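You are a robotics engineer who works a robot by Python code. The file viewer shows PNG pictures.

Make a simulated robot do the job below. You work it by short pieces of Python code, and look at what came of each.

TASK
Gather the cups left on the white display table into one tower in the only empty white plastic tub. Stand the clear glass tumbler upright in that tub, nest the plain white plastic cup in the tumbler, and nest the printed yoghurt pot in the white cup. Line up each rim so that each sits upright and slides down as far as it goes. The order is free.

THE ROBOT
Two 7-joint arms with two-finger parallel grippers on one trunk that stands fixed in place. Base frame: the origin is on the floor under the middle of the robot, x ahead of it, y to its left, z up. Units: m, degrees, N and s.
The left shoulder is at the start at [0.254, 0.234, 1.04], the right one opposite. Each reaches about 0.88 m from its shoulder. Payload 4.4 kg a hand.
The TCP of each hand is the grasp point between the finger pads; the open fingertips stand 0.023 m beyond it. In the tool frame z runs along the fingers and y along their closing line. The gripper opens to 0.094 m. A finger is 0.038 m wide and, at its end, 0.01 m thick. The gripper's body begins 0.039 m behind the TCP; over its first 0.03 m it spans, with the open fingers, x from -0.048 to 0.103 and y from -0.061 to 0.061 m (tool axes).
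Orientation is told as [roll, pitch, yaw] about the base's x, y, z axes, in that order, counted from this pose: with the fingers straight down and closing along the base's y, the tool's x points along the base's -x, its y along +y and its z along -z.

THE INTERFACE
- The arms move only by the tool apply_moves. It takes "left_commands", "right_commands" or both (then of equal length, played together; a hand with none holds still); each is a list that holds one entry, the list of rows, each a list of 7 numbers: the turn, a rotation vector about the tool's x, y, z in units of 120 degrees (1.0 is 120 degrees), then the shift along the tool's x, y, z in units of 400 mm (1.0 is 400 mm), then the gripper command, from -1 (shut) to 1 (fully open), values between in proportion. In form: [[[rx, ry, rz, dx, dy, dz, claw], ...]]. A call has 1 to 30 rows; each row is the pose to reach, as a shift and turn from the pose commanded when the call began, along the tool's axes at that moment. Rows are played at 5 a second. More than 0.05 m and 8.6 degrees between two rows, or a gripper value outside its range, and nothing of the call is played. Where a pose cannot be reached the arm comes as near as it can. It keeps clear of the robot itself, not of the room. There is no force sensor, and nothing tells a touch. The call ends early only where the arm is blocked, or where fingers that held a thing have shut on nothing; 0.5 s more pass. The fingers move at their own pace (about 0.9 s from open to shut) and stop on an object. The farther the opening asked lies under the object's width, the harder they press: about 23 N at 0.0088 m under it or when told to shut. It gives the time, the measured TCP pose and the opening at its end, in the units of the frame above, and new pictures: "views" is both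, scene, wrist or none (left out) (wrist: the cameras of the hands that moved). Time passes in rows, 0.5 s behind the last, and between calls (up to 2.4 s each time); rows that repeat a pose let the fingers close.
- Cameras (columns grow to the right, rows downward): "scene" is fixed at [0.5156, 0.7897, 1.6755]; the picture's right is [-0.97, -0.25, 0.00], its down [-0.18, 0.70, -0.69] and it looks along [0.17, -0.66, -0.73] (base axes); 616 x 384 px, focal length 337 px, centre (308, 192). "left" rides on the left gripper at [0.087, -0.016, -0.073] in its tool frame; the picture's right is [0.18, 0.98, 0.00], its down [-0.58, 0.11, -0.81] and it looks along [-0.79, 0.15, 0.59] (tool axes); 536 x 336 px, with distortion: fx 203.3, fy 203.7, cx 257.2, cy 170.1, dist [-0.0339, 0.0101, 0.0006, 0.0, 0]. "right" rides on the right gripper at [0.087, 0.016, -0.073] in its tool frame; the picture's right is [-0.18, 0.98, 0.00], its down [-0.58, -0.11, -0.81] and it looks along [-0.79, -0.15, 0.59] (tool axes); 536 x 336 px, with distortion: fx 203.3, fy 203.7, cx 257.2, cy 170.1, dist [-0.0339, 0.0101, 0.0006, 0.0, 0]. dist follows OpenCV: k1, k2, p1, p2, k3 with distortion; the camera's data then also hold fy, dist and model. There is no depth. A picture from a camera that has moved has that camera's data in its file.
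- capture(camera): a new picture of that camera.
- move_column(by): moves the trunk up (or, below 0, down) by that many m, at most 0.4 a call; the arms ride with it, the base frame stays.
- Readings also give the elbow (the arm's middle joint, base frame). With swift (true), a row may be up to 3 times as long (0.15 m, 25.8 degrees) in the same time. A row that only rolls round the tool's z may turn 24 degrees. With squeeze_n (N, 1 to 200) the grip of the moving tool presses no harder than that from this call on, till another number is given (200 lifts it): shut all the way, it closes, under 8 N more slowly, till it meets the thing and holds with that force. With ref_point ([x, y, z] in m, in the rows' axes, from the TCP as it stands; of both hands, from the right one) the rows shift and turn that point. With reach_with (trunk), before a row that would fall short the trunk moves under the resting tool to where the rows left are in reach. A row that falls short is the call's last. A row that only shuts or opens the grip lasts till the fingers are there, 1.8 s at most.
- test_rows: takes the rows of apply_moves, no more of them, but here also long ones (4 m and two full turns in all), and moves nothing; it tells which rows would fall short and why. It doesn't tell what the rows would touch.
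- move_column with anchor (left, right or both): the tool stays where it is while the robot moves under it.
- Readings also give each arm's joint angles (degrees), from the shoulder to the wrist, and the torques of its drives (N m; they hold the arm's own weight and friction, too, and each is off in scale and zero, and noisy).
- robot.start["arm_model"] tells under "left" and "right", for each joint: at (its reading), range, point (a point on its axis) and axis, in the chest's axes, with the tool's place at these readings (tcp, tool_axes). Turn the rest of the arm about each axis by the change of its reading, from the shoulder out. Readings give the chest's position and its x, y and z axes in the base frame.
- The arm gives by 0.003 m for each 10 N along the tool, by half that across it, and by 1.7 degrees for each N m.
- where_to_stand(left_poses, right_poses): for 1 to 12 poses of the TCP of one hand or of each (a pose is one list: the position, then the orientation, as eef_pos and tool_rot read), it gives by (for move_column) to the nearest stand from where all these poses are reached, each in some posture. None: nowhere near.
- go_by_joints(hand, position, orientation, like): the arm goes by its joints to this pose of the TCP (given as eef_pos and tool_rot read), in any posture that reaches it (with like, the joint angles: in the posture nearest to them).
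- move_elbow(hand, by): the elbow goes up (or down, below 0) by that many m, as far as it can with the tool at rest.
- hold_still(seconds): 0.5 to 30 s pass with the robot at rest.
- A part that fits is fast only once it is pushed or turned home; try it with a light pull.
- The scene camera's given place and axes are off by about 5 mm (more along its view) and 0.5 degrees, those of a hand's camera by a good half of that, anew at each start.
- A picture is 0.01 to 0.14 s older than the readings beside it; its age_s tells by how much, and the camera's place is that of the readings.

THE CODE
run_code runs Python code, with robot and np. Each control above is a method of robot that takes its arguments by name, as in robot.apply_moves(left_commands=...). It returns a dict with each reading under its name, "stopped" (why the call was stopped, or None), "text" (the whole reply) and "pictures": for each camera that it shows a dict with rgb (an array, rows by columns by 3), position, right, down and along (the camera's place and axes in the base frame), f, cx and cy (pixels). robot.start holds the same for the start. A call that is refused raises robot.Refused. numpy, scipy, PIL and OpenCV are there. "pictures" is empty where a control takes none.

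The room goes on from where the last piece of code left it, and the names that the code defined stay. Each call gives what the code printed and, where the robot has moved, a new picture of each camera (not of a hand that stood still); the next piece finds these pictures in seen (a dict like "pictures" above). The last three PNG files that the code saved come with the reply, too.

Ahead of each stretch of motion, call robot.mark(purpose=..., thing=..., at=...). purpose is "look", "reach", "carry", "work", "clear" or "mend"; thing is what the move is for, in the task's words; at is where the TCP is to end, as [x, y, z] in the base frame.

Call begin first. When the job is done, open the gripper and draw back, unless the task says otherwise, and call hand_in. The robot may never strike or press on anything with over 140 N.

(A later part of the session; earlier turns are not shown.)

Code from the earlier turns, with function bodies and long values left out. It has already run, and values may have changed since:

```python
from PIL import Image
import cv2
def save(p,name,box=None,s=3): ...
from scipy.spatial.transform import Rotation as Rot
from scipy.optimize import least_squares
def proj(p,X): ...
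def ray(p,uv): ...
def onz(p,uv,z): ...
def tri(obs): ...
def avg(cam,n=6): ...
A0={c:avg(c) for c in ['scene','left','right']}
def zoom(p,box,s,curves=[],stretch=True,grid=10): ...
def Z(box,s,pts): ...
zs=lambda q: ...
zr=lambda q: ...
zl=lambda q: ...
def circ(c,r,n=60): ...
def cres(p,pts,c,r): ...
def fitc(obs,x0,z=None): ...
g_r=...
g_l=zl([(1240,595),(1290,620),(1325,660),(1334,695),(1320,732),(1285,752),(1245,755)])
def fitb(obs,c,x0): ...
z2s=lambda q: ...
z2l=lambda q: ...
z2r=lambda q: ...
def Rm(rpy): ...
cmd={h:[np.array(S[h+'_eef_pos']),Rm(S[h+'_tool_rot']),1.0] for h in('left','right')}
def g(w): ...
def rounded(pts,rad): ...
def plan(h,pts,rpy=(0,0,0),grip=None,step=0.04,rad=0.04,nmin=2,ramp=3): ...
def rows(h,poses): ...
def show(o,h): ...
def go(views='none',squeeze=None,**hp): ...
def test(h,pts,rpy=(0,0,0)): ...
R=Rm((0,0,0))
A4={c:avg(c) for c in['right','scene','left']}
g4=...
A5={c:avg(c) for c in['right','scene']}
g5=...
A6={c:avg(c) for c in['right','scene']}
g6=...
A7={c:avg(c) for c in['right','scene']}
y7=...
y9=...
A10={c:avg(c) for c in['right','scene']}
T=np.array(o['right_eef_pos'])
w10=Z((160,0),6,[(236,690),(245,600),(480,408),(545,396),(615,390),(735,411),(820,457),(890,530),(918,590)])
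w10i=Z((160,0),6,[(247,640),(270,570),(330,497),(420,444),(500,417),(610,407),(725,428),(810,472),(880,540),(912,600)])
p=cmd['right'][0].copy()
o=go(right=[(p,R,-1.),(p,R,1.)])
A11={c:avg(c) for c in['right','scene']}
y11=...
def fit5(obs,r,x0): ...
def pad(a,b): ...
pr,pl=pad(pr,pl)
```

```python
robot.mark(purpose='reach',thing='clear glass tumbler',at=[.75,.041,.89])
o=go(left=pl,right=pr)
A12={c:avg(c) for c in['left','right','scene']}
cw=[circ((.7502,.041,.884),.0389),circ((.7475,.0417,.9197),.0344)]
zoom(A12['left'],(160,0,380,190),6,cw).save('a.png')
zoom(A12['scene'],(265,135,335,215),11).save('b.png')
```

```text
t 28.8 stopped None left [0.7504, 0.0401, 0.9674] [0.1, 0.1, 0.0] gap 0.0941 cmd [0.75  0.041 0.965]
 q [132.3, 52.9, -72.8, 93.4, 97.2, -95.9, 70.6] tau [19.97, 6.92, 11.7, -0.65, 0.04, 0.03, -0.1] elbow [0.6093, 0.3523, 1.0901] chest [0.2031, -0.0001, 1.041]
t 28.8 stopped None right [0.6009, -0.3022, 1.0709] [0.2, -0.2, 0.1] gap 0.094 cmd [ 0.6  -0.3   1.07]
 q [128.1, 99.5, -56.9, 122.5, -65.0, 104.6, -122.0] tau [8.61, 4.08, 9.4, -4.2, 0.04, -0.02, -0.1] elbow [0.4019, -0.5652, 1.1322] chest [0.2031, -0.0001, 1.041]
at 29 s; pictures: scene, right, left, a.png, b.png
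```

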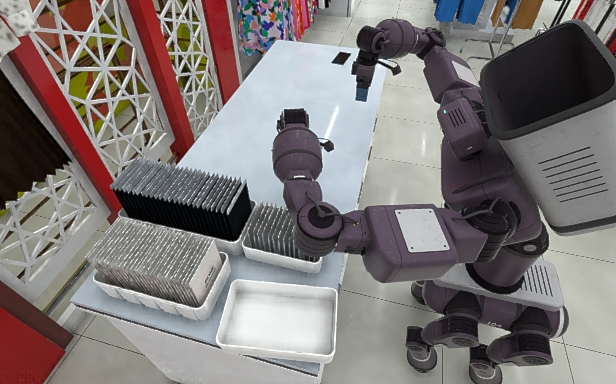

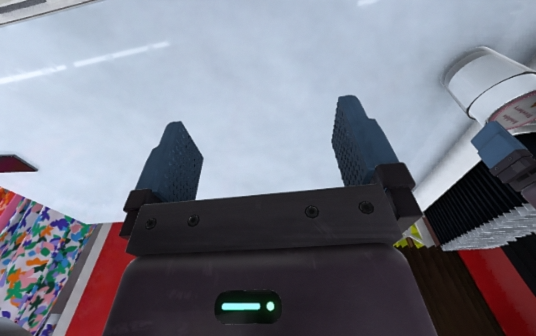

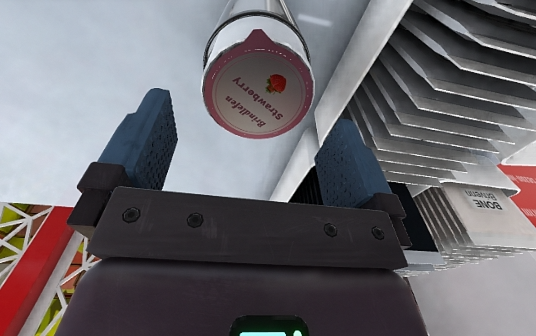

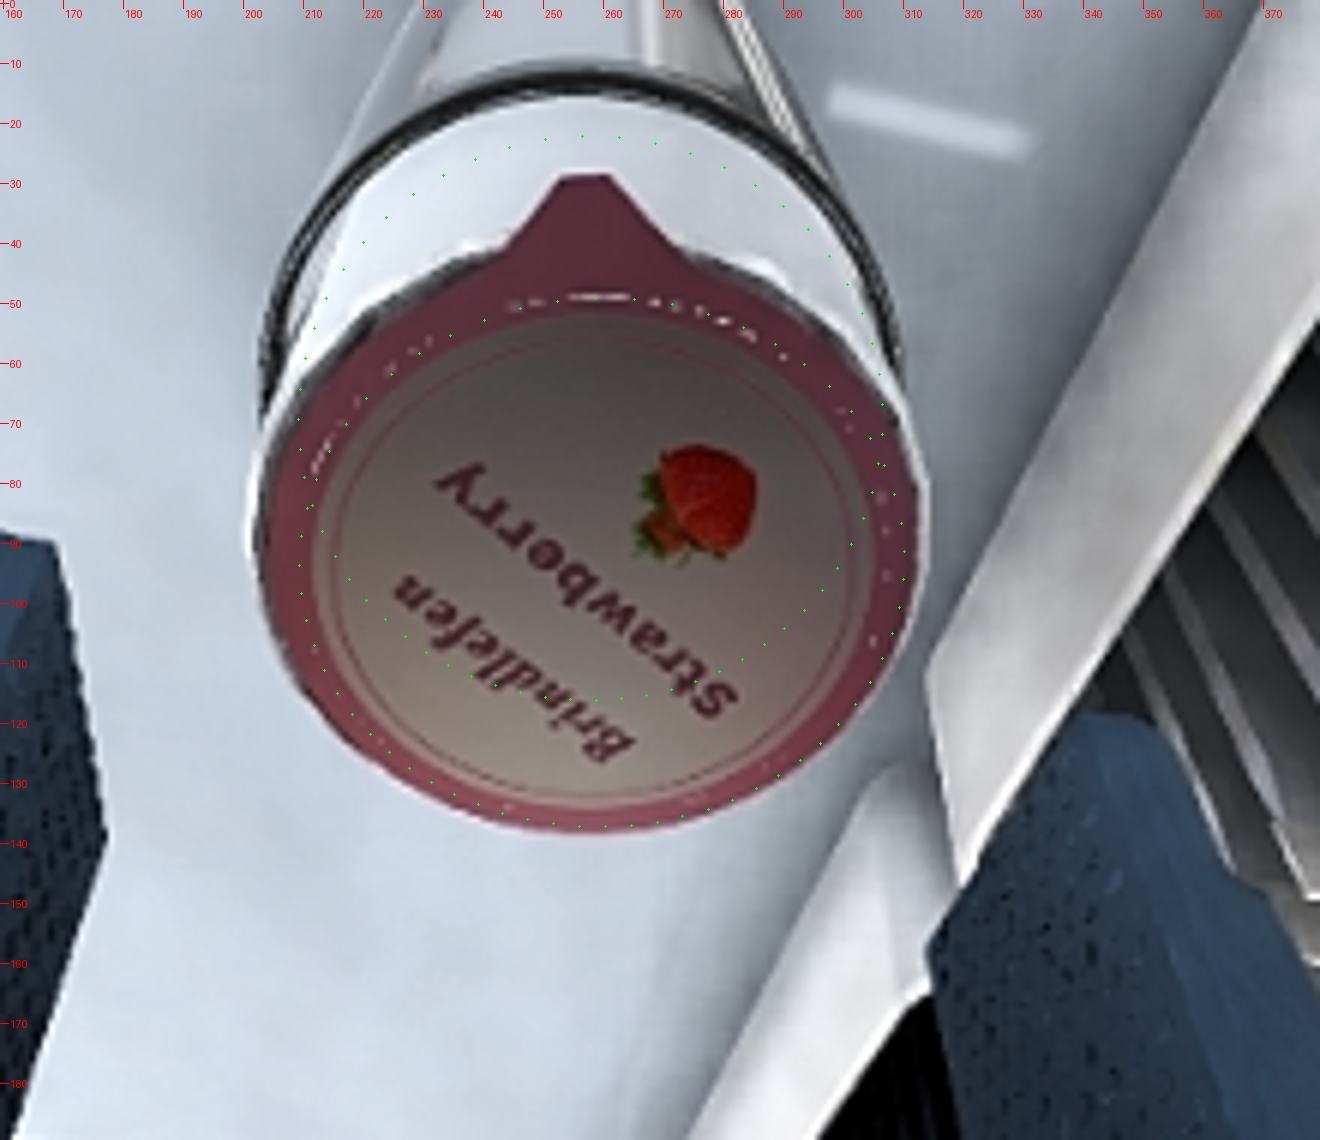

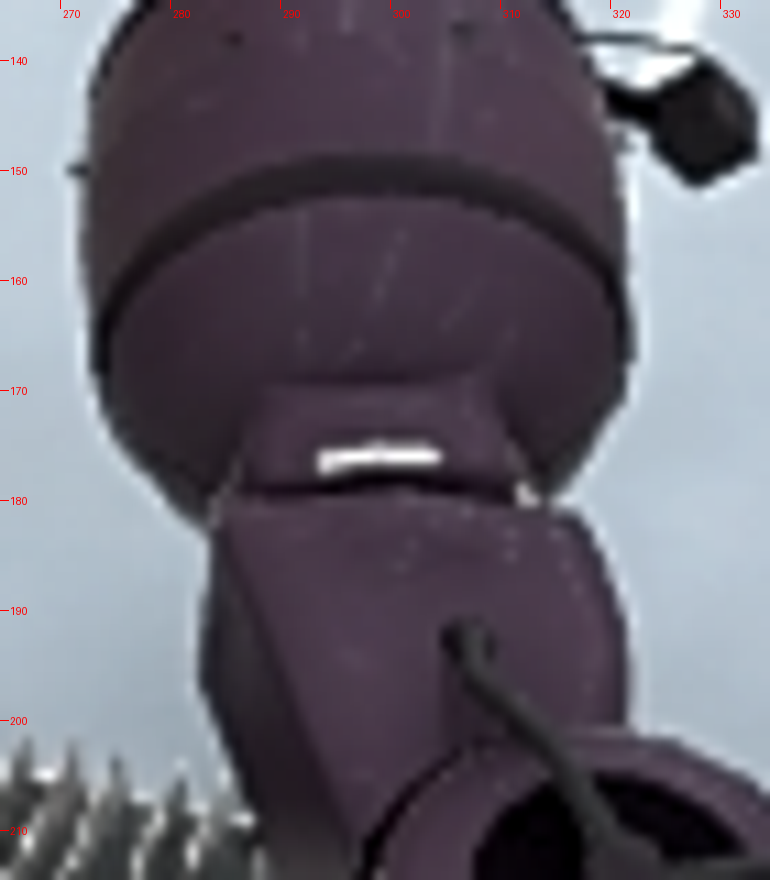

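```python
def toolcam(p,o,h):
    Rt=Rm(o[h+'_tool_rot']);T=np.array(o[h+'_eef_pos']);q=dict(p)
    q['position']=Rt.T@(p['position']-T)
    for k in('right','down','along'):q[k]=Rt.T@p[k]
    return q
def adj(p,x):
    q=dict(p);M=np.c_[p['right'],p['down'],p['along']]
    q['position']=p['position']+M@x[:3];M2=M@Rot.from_rotvec(x[3:6]).as_matrix()
    q['right'],q['down'],q['along']=M2.T;return q
cl,cr=toolcam(A12['left'],o,'left'),toolcam(A12['right'],o,'right')
ur=np.array([(180.3,120.7),(338,96.5),(203,157.5),(331,140.5),(150,223),(192,220),(311.5,211.5),(366,207.5)])
ul=np.array([(168.5,89.8),(339,118.5),(177,138.5),(313.7,157.3),(130.7,214.5),(194.7,220),(330.4,229.7),(377.6,232.6)])
def feats(y):
    a,zt,sx,sz,s1,s2,hg=y
    return np.array([(a,-hg,zt),(a,hg,zt),(-a,-hg,zt),(-a,hg,zt),(sx,-s2,sz),(sx,-s1,sz),(sx,s1,sz),(sx,s2,sz)])
def f(x):
    F=feats(x[12:]);sg=np.array([.003,.003,.005,.005,.005,.005])
    return np.r_[(proj(adj(cl,x[:6]),F)-ul).ravel()/.7,(proj(adj(cr,x[6:12]),F)-ur).ravel()/.7,x[:6]/sg,x[6:12]/sg,(x[12]-.019)/.001,(x[13]-.023)/.001,(x[18]-.047)/.0003]
rs=least_squares(f,np.r_[np.zeros(12),.019,.023,.02,-.04,.022,.04,.047],x_scale=.003)
XL,XR=rs.x[:6],rs.x[6:12];print(XL.round(4),XR.round(4),rs.x[12:].round(4),np.abs(rs.fun[:32]).max())
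g12=Z((160,0),6,[(268,380),(280,300),(325,208),(400,135),(490,92),(580,80),(670,92),(760,135),(835,210),(880,295),(893,355)])
y12=Z((160,0),6,[(266,540),(285,435),(345,350),(430,285),(740,283),(830,348),(893,438),(916,540),(895,650),(830,742),(730,808),(590,836),(460,810),(360,748),(290,650)])
Lc=adj(A12['left'],XL);Rc=adj(A11['right'],XR)
print('pot L',fit5([(Lc,y12)],.0344,[.75,.04,.92]),'pot R',fit5([(Rc,y11)],.0344,[.75,.04,.92]))
print('glass R',fitc([(adj(A6['right'],XR),g6),(adj(A5['right'],XR),g5),(adj(A4['right'],XR),g4),(adj(A0['right'],XR),g_r)],[.75,.04,.884,.039]))
for z in(.884,.887,.89):print('glass L',fitc([(Lc,g12)],[.75,.04,.884,.039],z))
print('glass L2',fitc([(Lc,g12),(adj(A0['left'],XL),g_l)],[.75,.04,.884,.039]))
zoom(A12['scene'],(200,260,350,384),7).save('a.png')
zoom(A12['right'],(430,35,536,165),8).save('b.png')
```

```text
[ 0.0011 -0.0012  0.0044 -0.0014  0.0068 -0.0036] [-0.002   0.0004 -0.0051  0.0007  0.0021 -0.0007] [ 0.0178  0.0229  0.0257 -0.0471  0.0213  0.0387  0.047 ] 0.9216991979652839
pot L (array([0.7438, 0.0414, 0.9236]), array([ 1.6, -1.5]), np.float64(0.14)) pot R (array([0.743 , 0.0407, 0.923 ]), array([ 0.2, -1.3]), np.float64(0.21))
glass R (array([0.7462, 0.04  , 0.8875, 0.039 ]), 0.99)
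glass L (array([0.7481, 0.0413, 0.884 , 0.0401]), 0.09)
glass L (array([0.7465, 0.041 , 0.887 , 0.0393]), 0.09)
glass L (array([0.7449, 0.0407, 0.89  , 0.0385]), 0.09)
glass L2 (array([0.7469, 0.0411, 0.886 , 0.0395]), 0.15)
at 29 s; pictures: a.png, b.png
```

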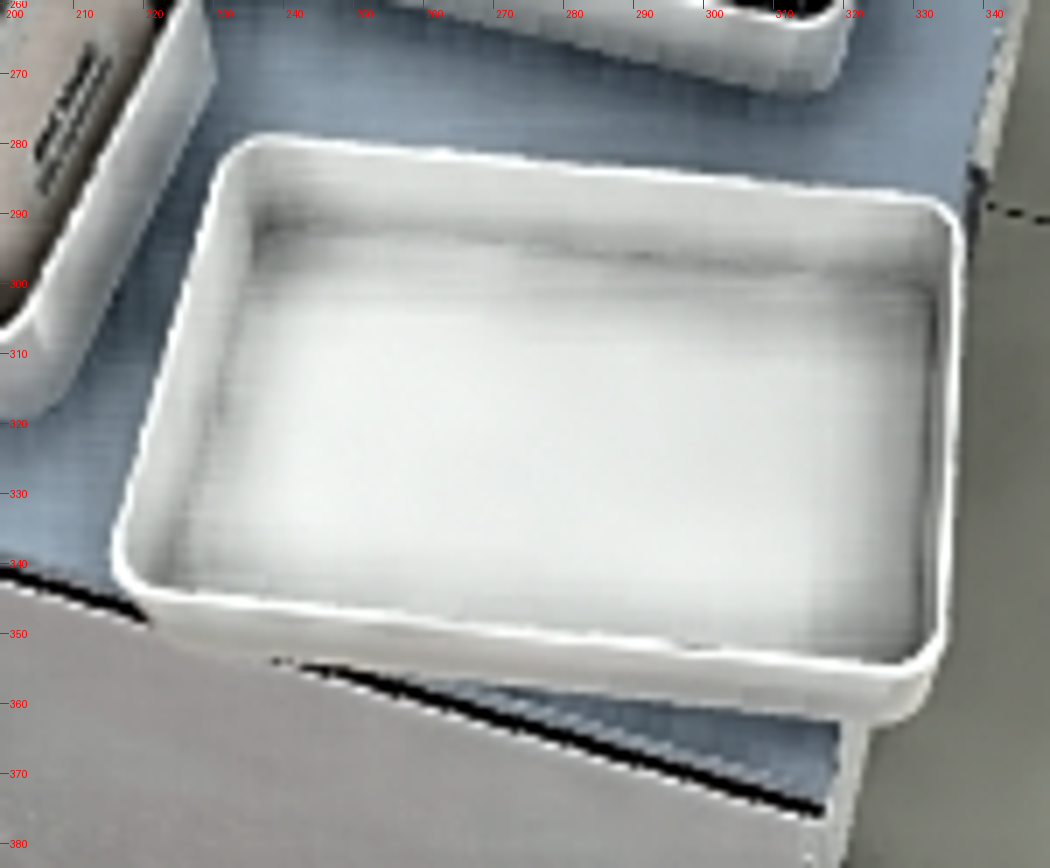

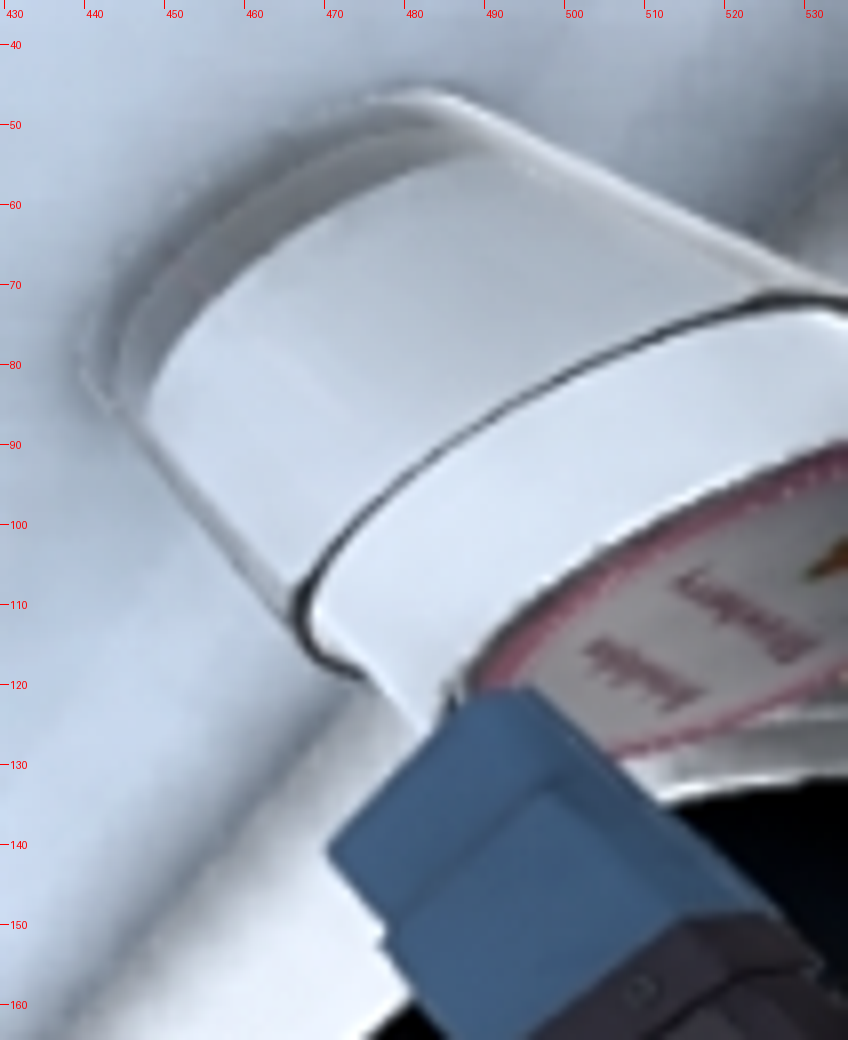

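```python
robot.mark(purpose='reach',thing='clear glass tumbler',at=[.746,.041,.894])
ps=plan('left',[(.7458,.0415,.948),(.7458,.0415,.8925)],step=.018,rad=.01,ramp=3)
o=go(left=ps+[(ps[-1][0],R,-1.)],squeeze=20)
A13={c:avg(c) for c in['left','right']}
zoom(A13['left'],(130,0,400,230),5).save('a.png')
zoom(A13['right'],(430,35,536,165),8).save('b.png')
zt=lambda q:Z((200,260),7,q)
C=onz(A12['scene'],zt([(235,133),(962,198),(935,672),(105,588)]),.858);print(C.round(3),C.mean(0))
```

```text
t 31.7 stopped None left [0.7452, 0.0405, 0.8944] [0.0, 0.1, 0.0] gap 0.0795 cmd [0.7458 0.0415 0.8925]
 q [127.3, 52.7, -75.9, 96.1, 92.6, -90.1, 71.9] tau [20.06, 6.47, 11.38, -0.4, 0.18, -0.12, -0.11] elbow [0.6094, 0.362, 1.0532] chest [0.2045, -0.0004, 1.0388]
[[0.824 0.403 0.858]
 [0.549 0.359 0.858]
 [0.525 0.526 0.858]
 [0.799 0.57  0.858]] [0.67436258 0.46451855 0.858     ]
at 32 s; pictures: scene, left, a.png, b.png
```

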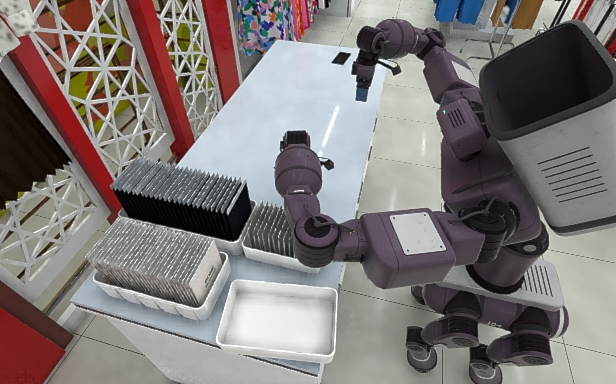

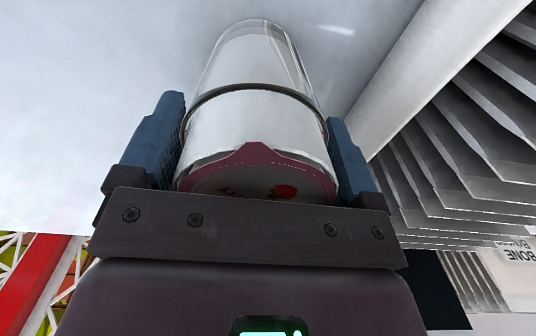

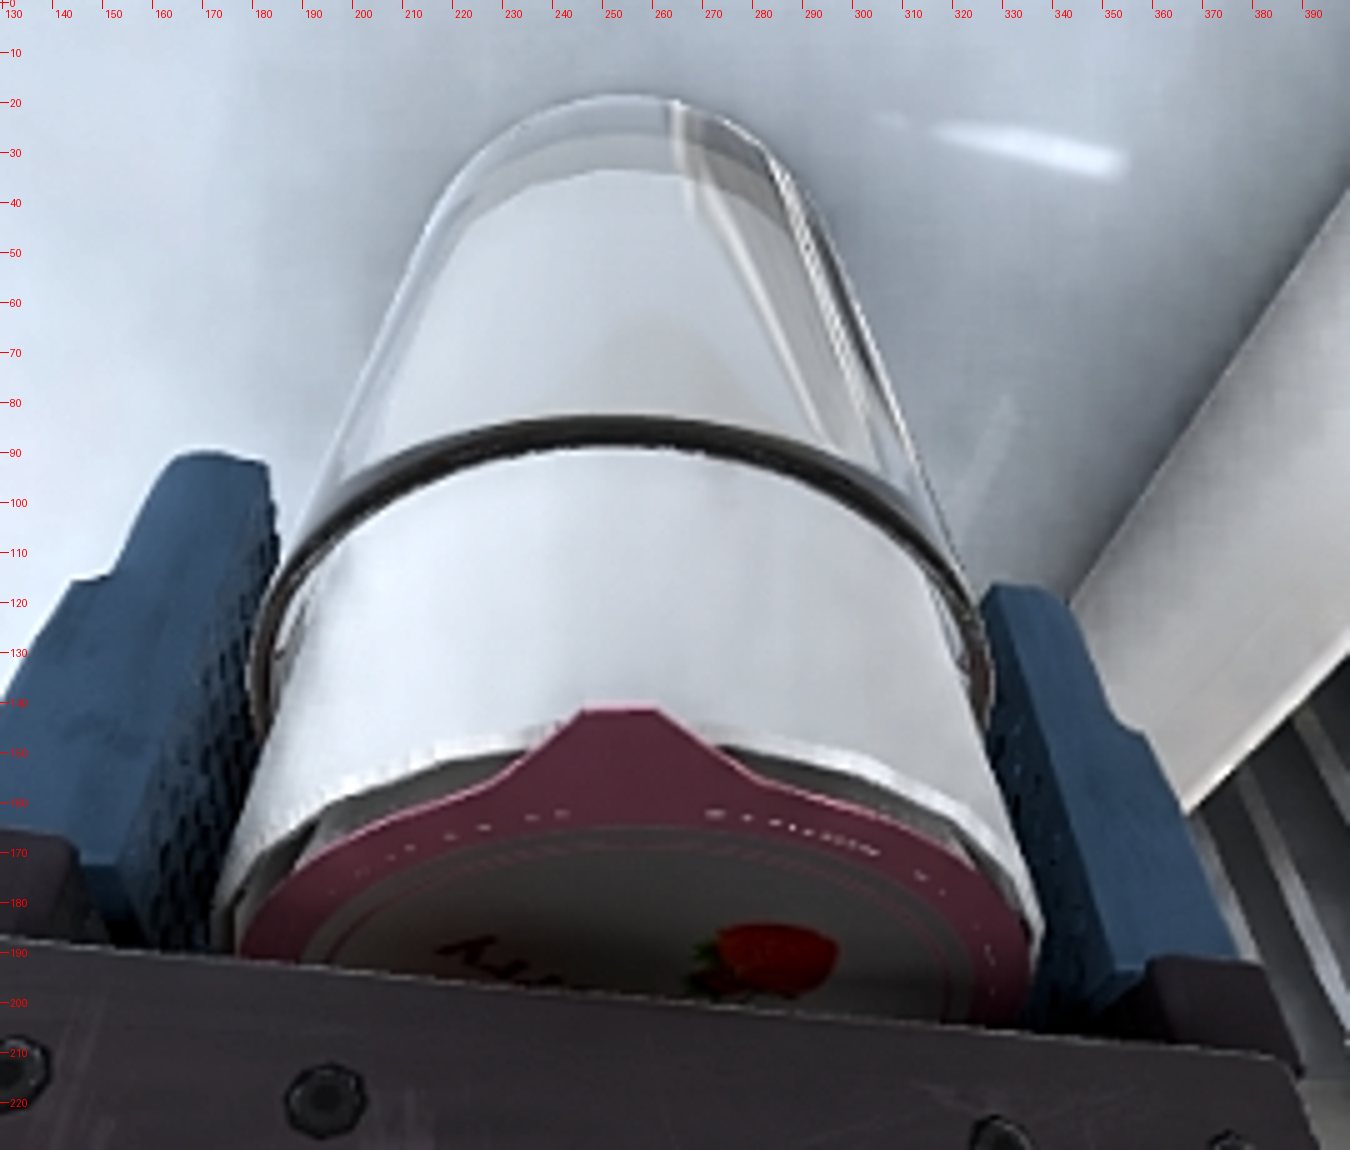

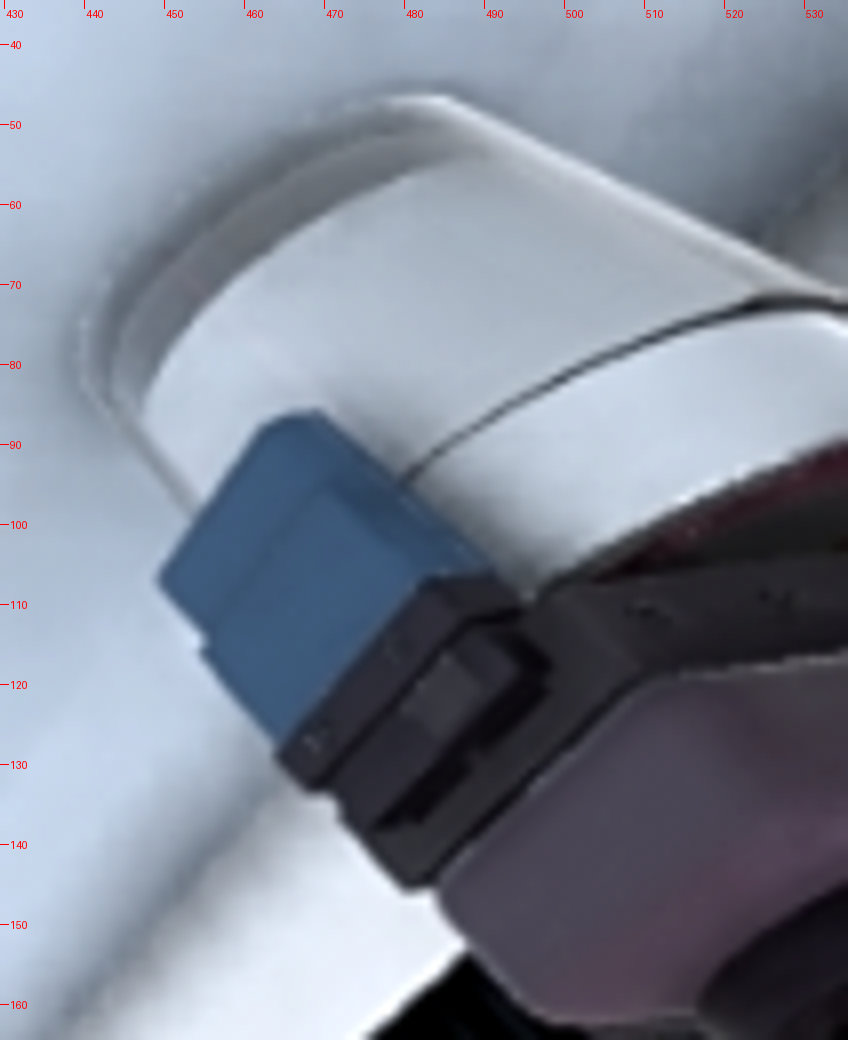

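```python
robot.mark(purpose='carry',thing='clear glass tumbler with the nested cups',at=[.68,.462,.897])
ps=plan('left',[(.745,.042,1.055),(.68,.455,1.055),(.68,.462,.975)],step=.036,rad=.075,ramp=4)
print(len(ps),robot.test_rows(left_commands=rows('left',ps))['text'])
print(min(q[0][2] for q in ps if .1<q[0][1]<.35))
o=go(left=ps)
A14={c:avg(c) for c in['left','scene']}
zoom(A14['left'],(0,0,536,260),3).save('a.png')
zoom(A14['scene'],(190,200,360,384),6).save('b.png')
```

```text
20 every row is in reach
1.05436159408655
t 36.3 stopped None left [0.6798, 0.4637, 0.9747] [0.0, 0.1, 0.0] gap 0.0795 cmd [0.68  0.462 0.975]
 q [115.2, 107.2, -67.4, 103.6, 103.5, -91.6, 26.0] tau [11.09, 10.01, 13.26, -1.97, 0.12, -0.2, -0.07] elbow [0.3561, 0.5853, 1.1203] chest [0.2036, -0.0005, 1.0399]
at 36 s; pictures: scene, left, a.png, b.png
```

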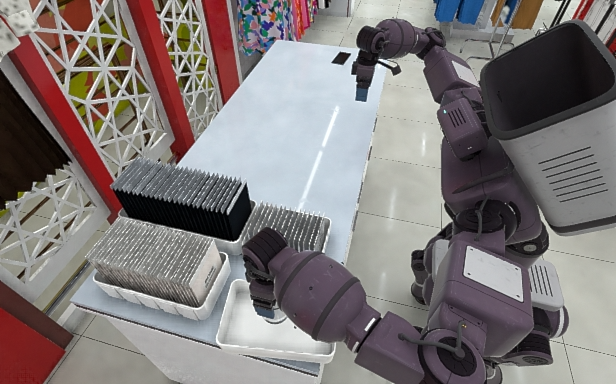

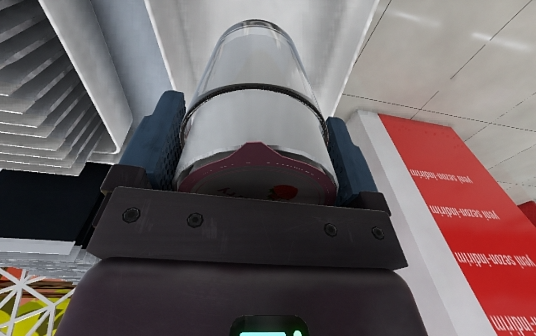

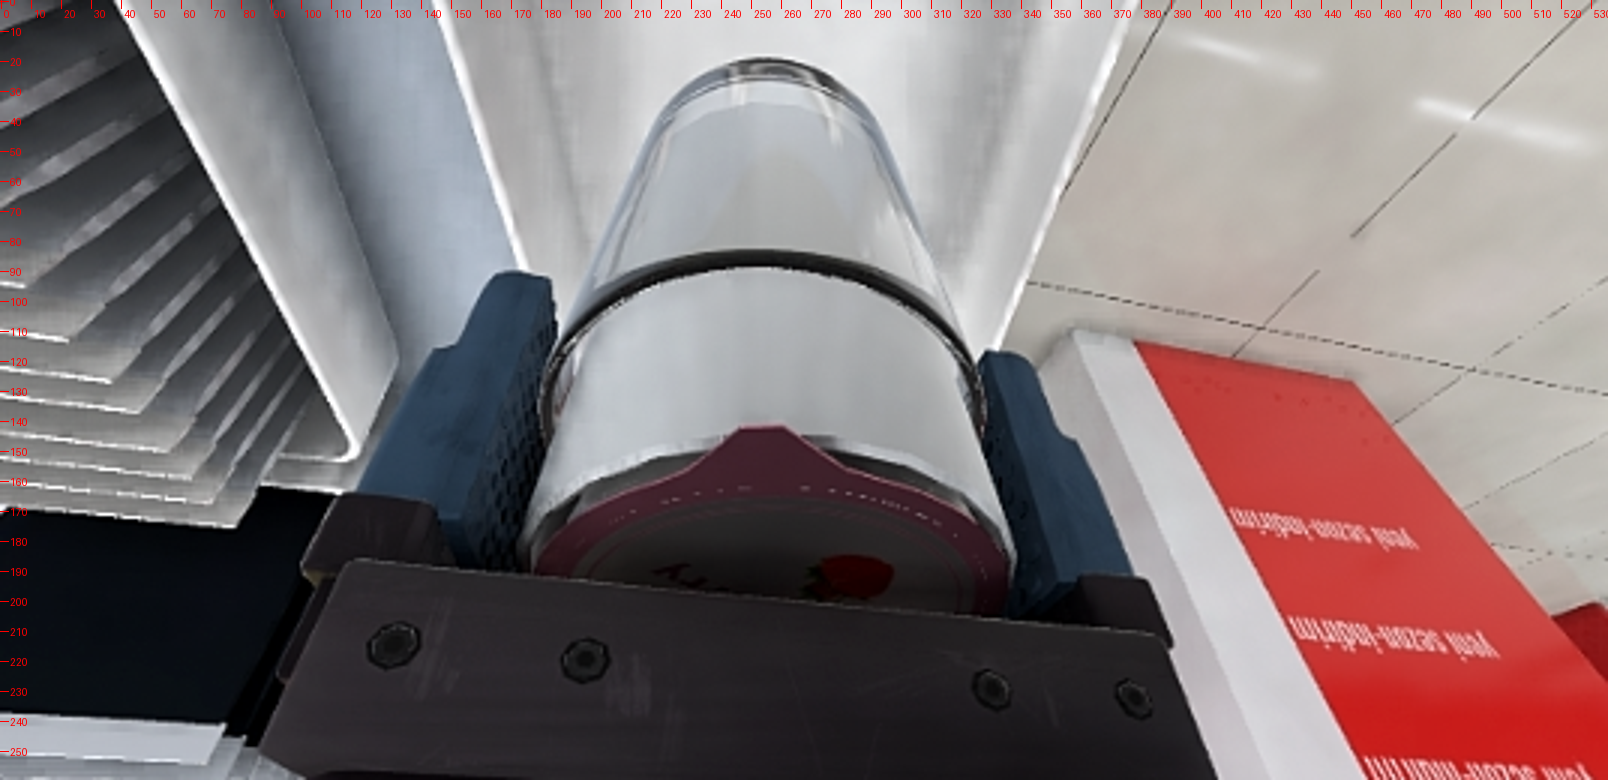

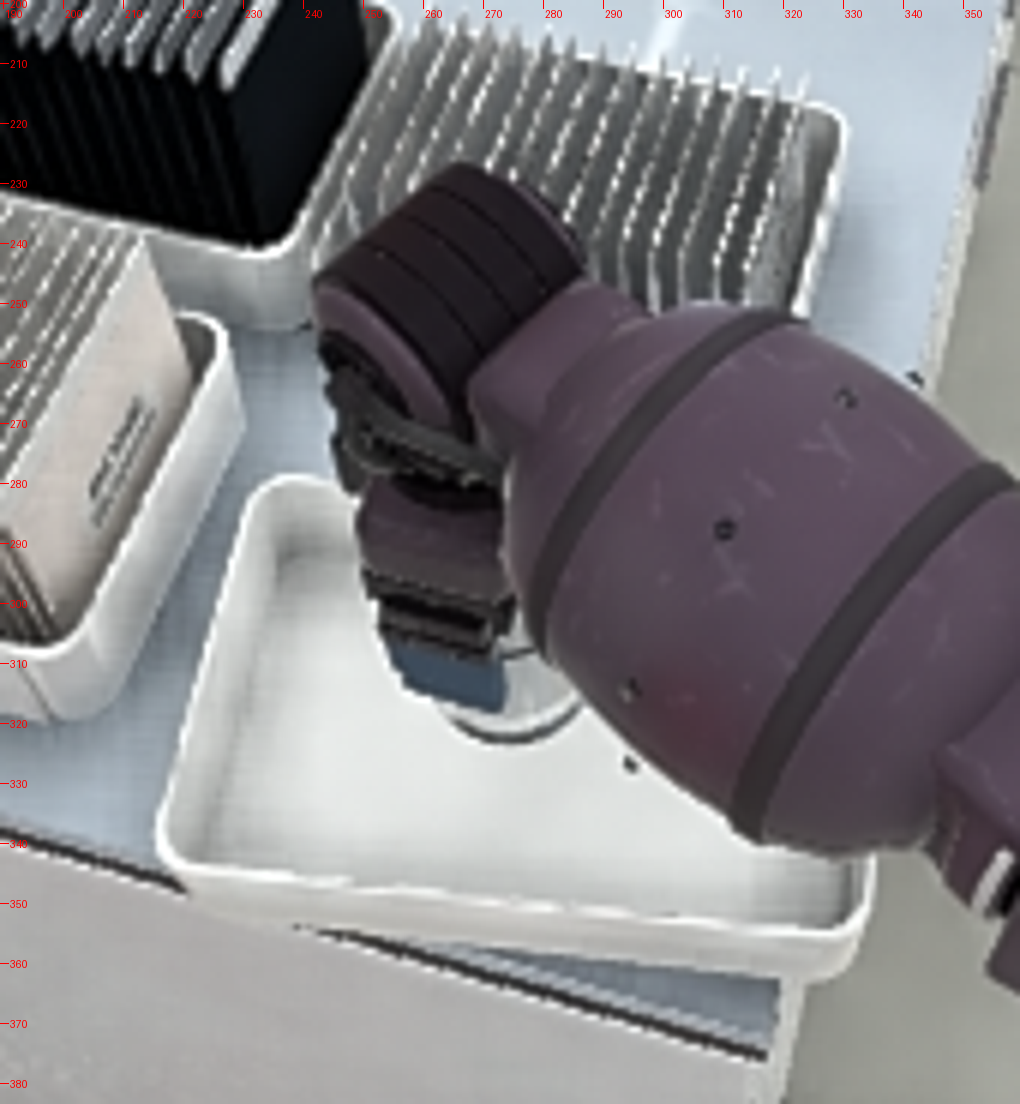

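```python
ps=[(np.array([.68,.462,z]),R,-1.) for z in(.967,.952,.935,.92,.909,.902,.898,.895)]
o=go(left=ps)
A15={c:avg(c) for c in['left','scene']}
zoom(A15['left'],(130,0,400,230),5).save('a.png')
```

```text
t 38.3 stopped None left [0.6802, 0.4606, 0.8989] [0.0, 0.1, 0.0] gap 0.0795 cmd [0.68  0.462 0.895]
 q [107.7, 106.3, -70.6, 105.9, 100.3, -80.9, 26.9] tau [9.13, 12.21, 10.7, -1.0, 0.1, 0.15, -0.09] elbow [0.3608, 0.5868, 1.1093] chest [0.2032, -0.0007, 1.0402]
at 38 s; pictures: scene, left, a.png
```

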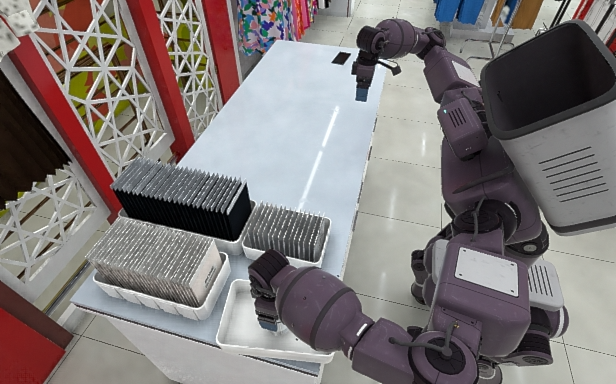

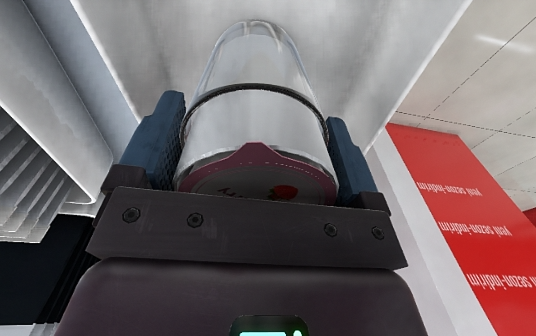

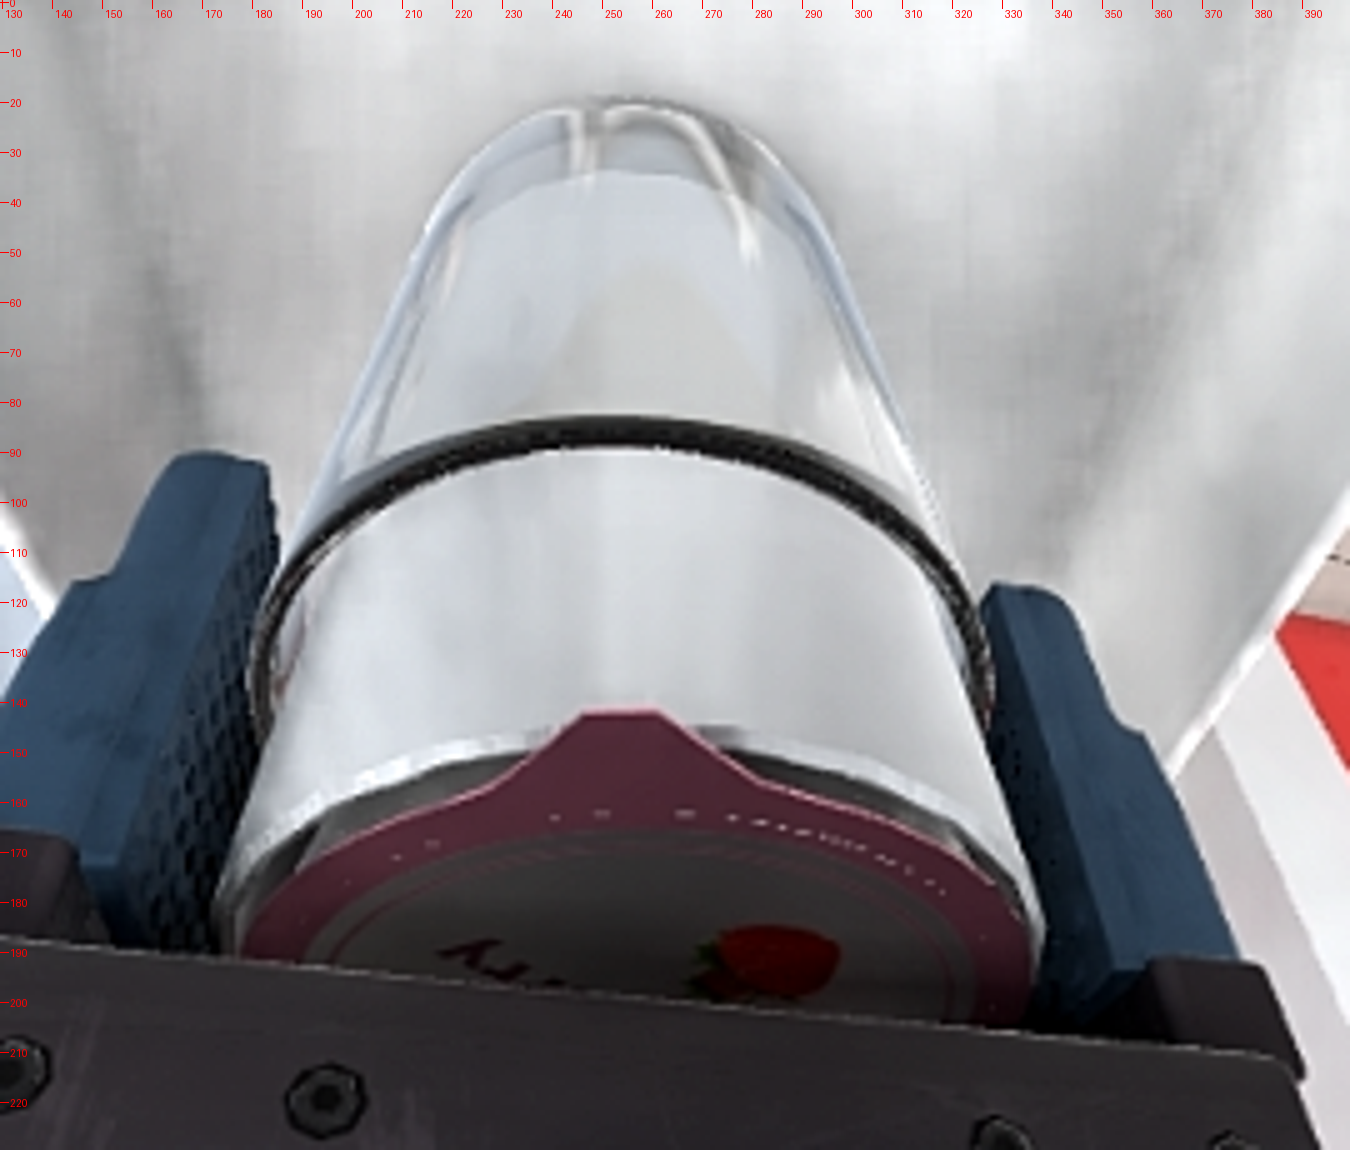

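```python
robot.mark(purpose='clear',thing='clear glass tumbler with the nested cups',at=[.59,.33,1.08])
o=go(left=[(np.array([.68,.4615,.897]),R,1.)])
assert o['left_finger_gap']>.092
o=go(left=plan('left',[(.68,.4615,1.02),(.59,.33,1.08)],step=.042,rad=.05))
A16={c:avg(c) for c in['left','scene']}
zoom(A16['left'],(230,20,430,180),6).save('a.png')
zoom(A16['scene'],(200,250,350,384),7).save('b.png')
d=np.abs(A16['scene']['rgb'].astype(int)-A0['scene']['rgb']).max(2)
Image.fromarray(np.clip(d*4,0,255).astype(np.uint8)).resize((1232,768)).save('c.png')
```

```text
t 39.2 stopped None left [0.6806, 0.4608, 0.8991] [0.0, 0.1, 0.0] gap 0.0936 cmd [0.68   0.4615 0.897 ]
 q [107.6, 106.3, -70.6, 106.0, 100.3, -80.8, 27.0] tau [9.54, 12.25, 11.32, -1.32, 0.09, -0.16, -0.1] elbow [0.3635, 0.5881, 1.1099] chest [0.2035, -0.0007, 1.0399]
t 41.4 stopped None left [0.5912, 0.3292, 1.0811] [0.1, 0.0, 0.0] gap 0.0936 cmd [0.59 0.33 1.08]
 q [122.4, 103.5, -50.2, 121.8, 116.0, -106.7, 54.1] tau [8.67, 5.61, 9.05, -2.68, 0.22, 0.05, -0.12] elbow [0.3772, 0.5781, 1.1325] chest [0.2034, -0.0007, 1.04]
at 41 s; pictures: scene, left, a.png, b.png, c.png
```

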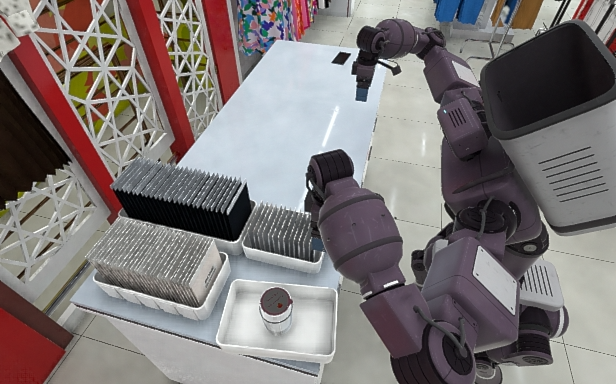

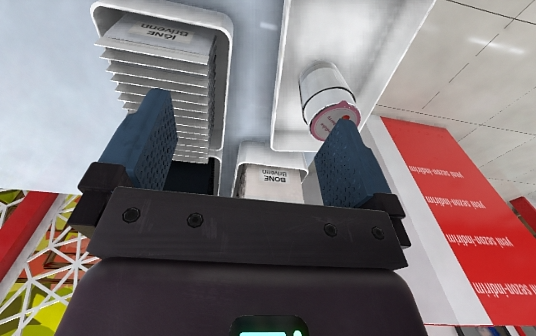

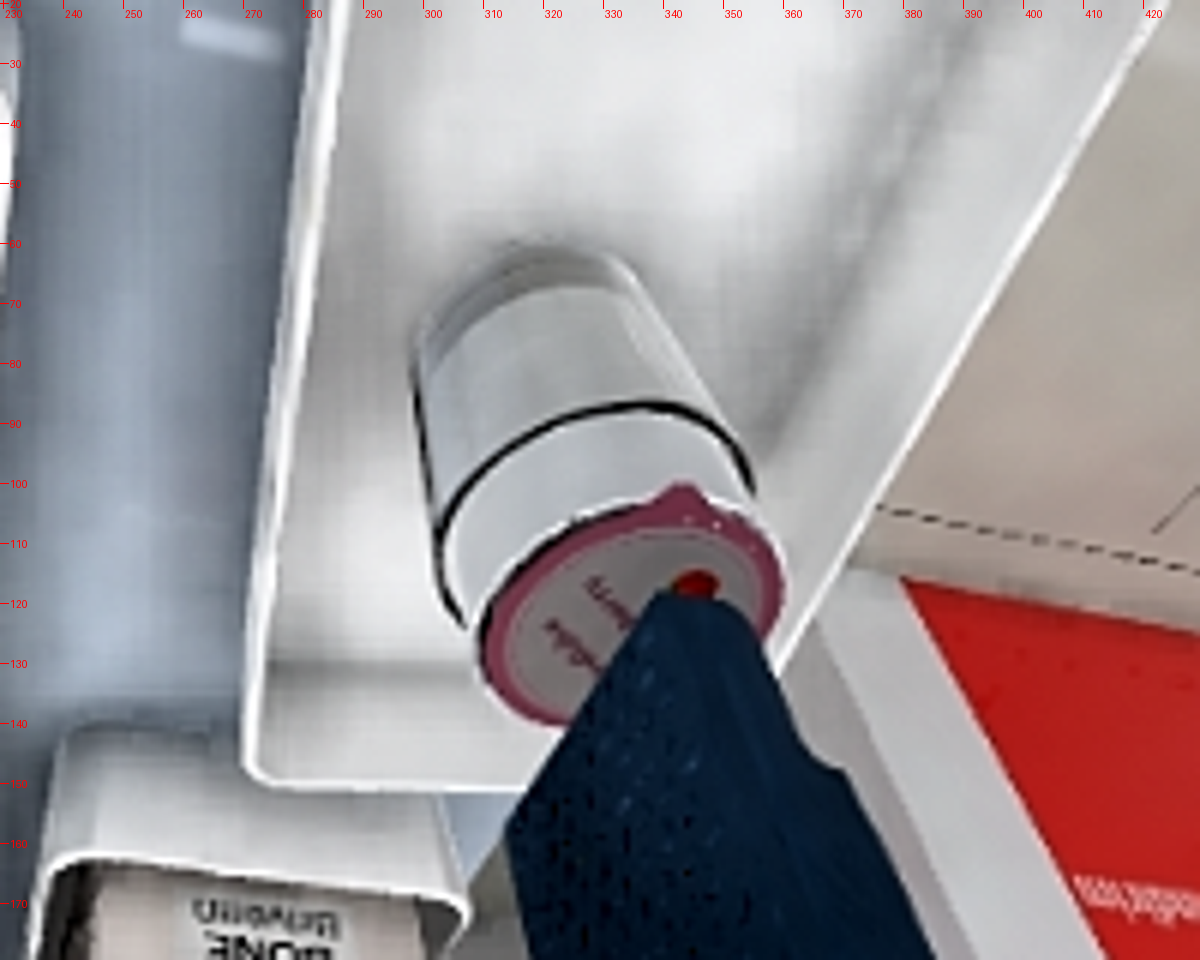

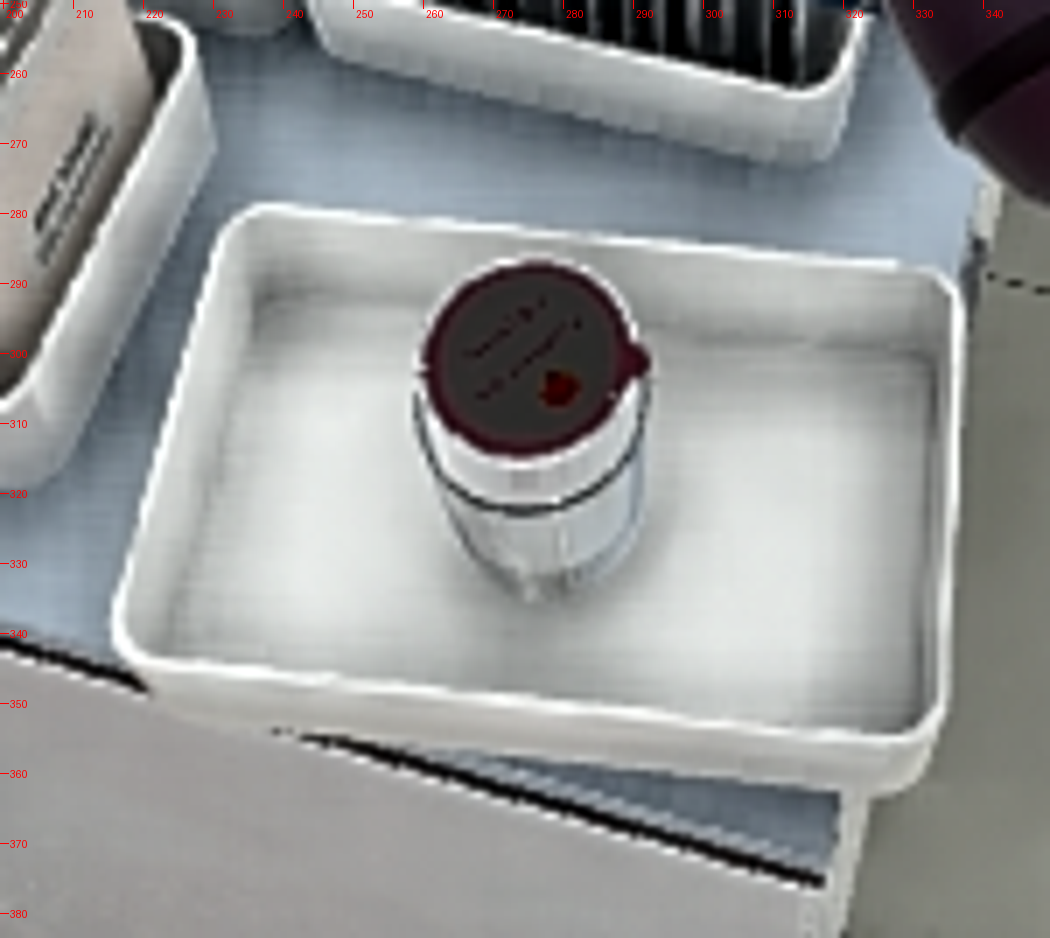

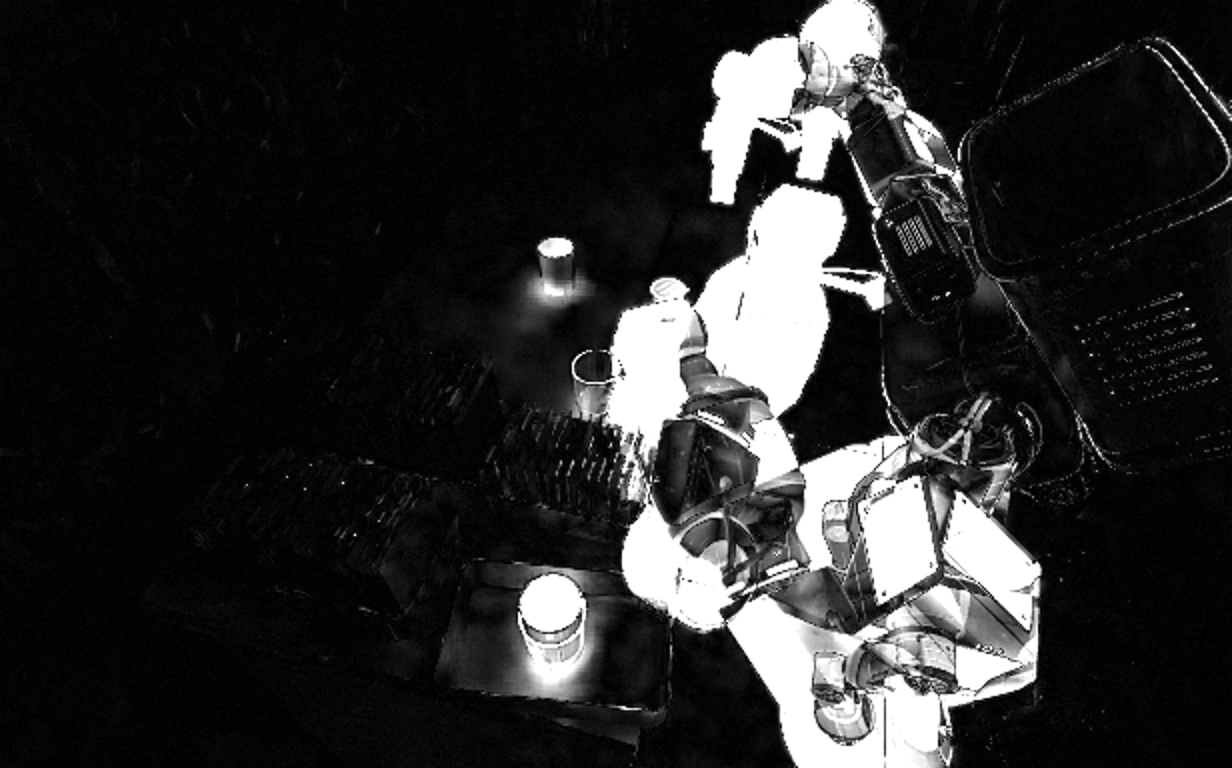

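Request:
hand_in()

```text
Handed in.
```

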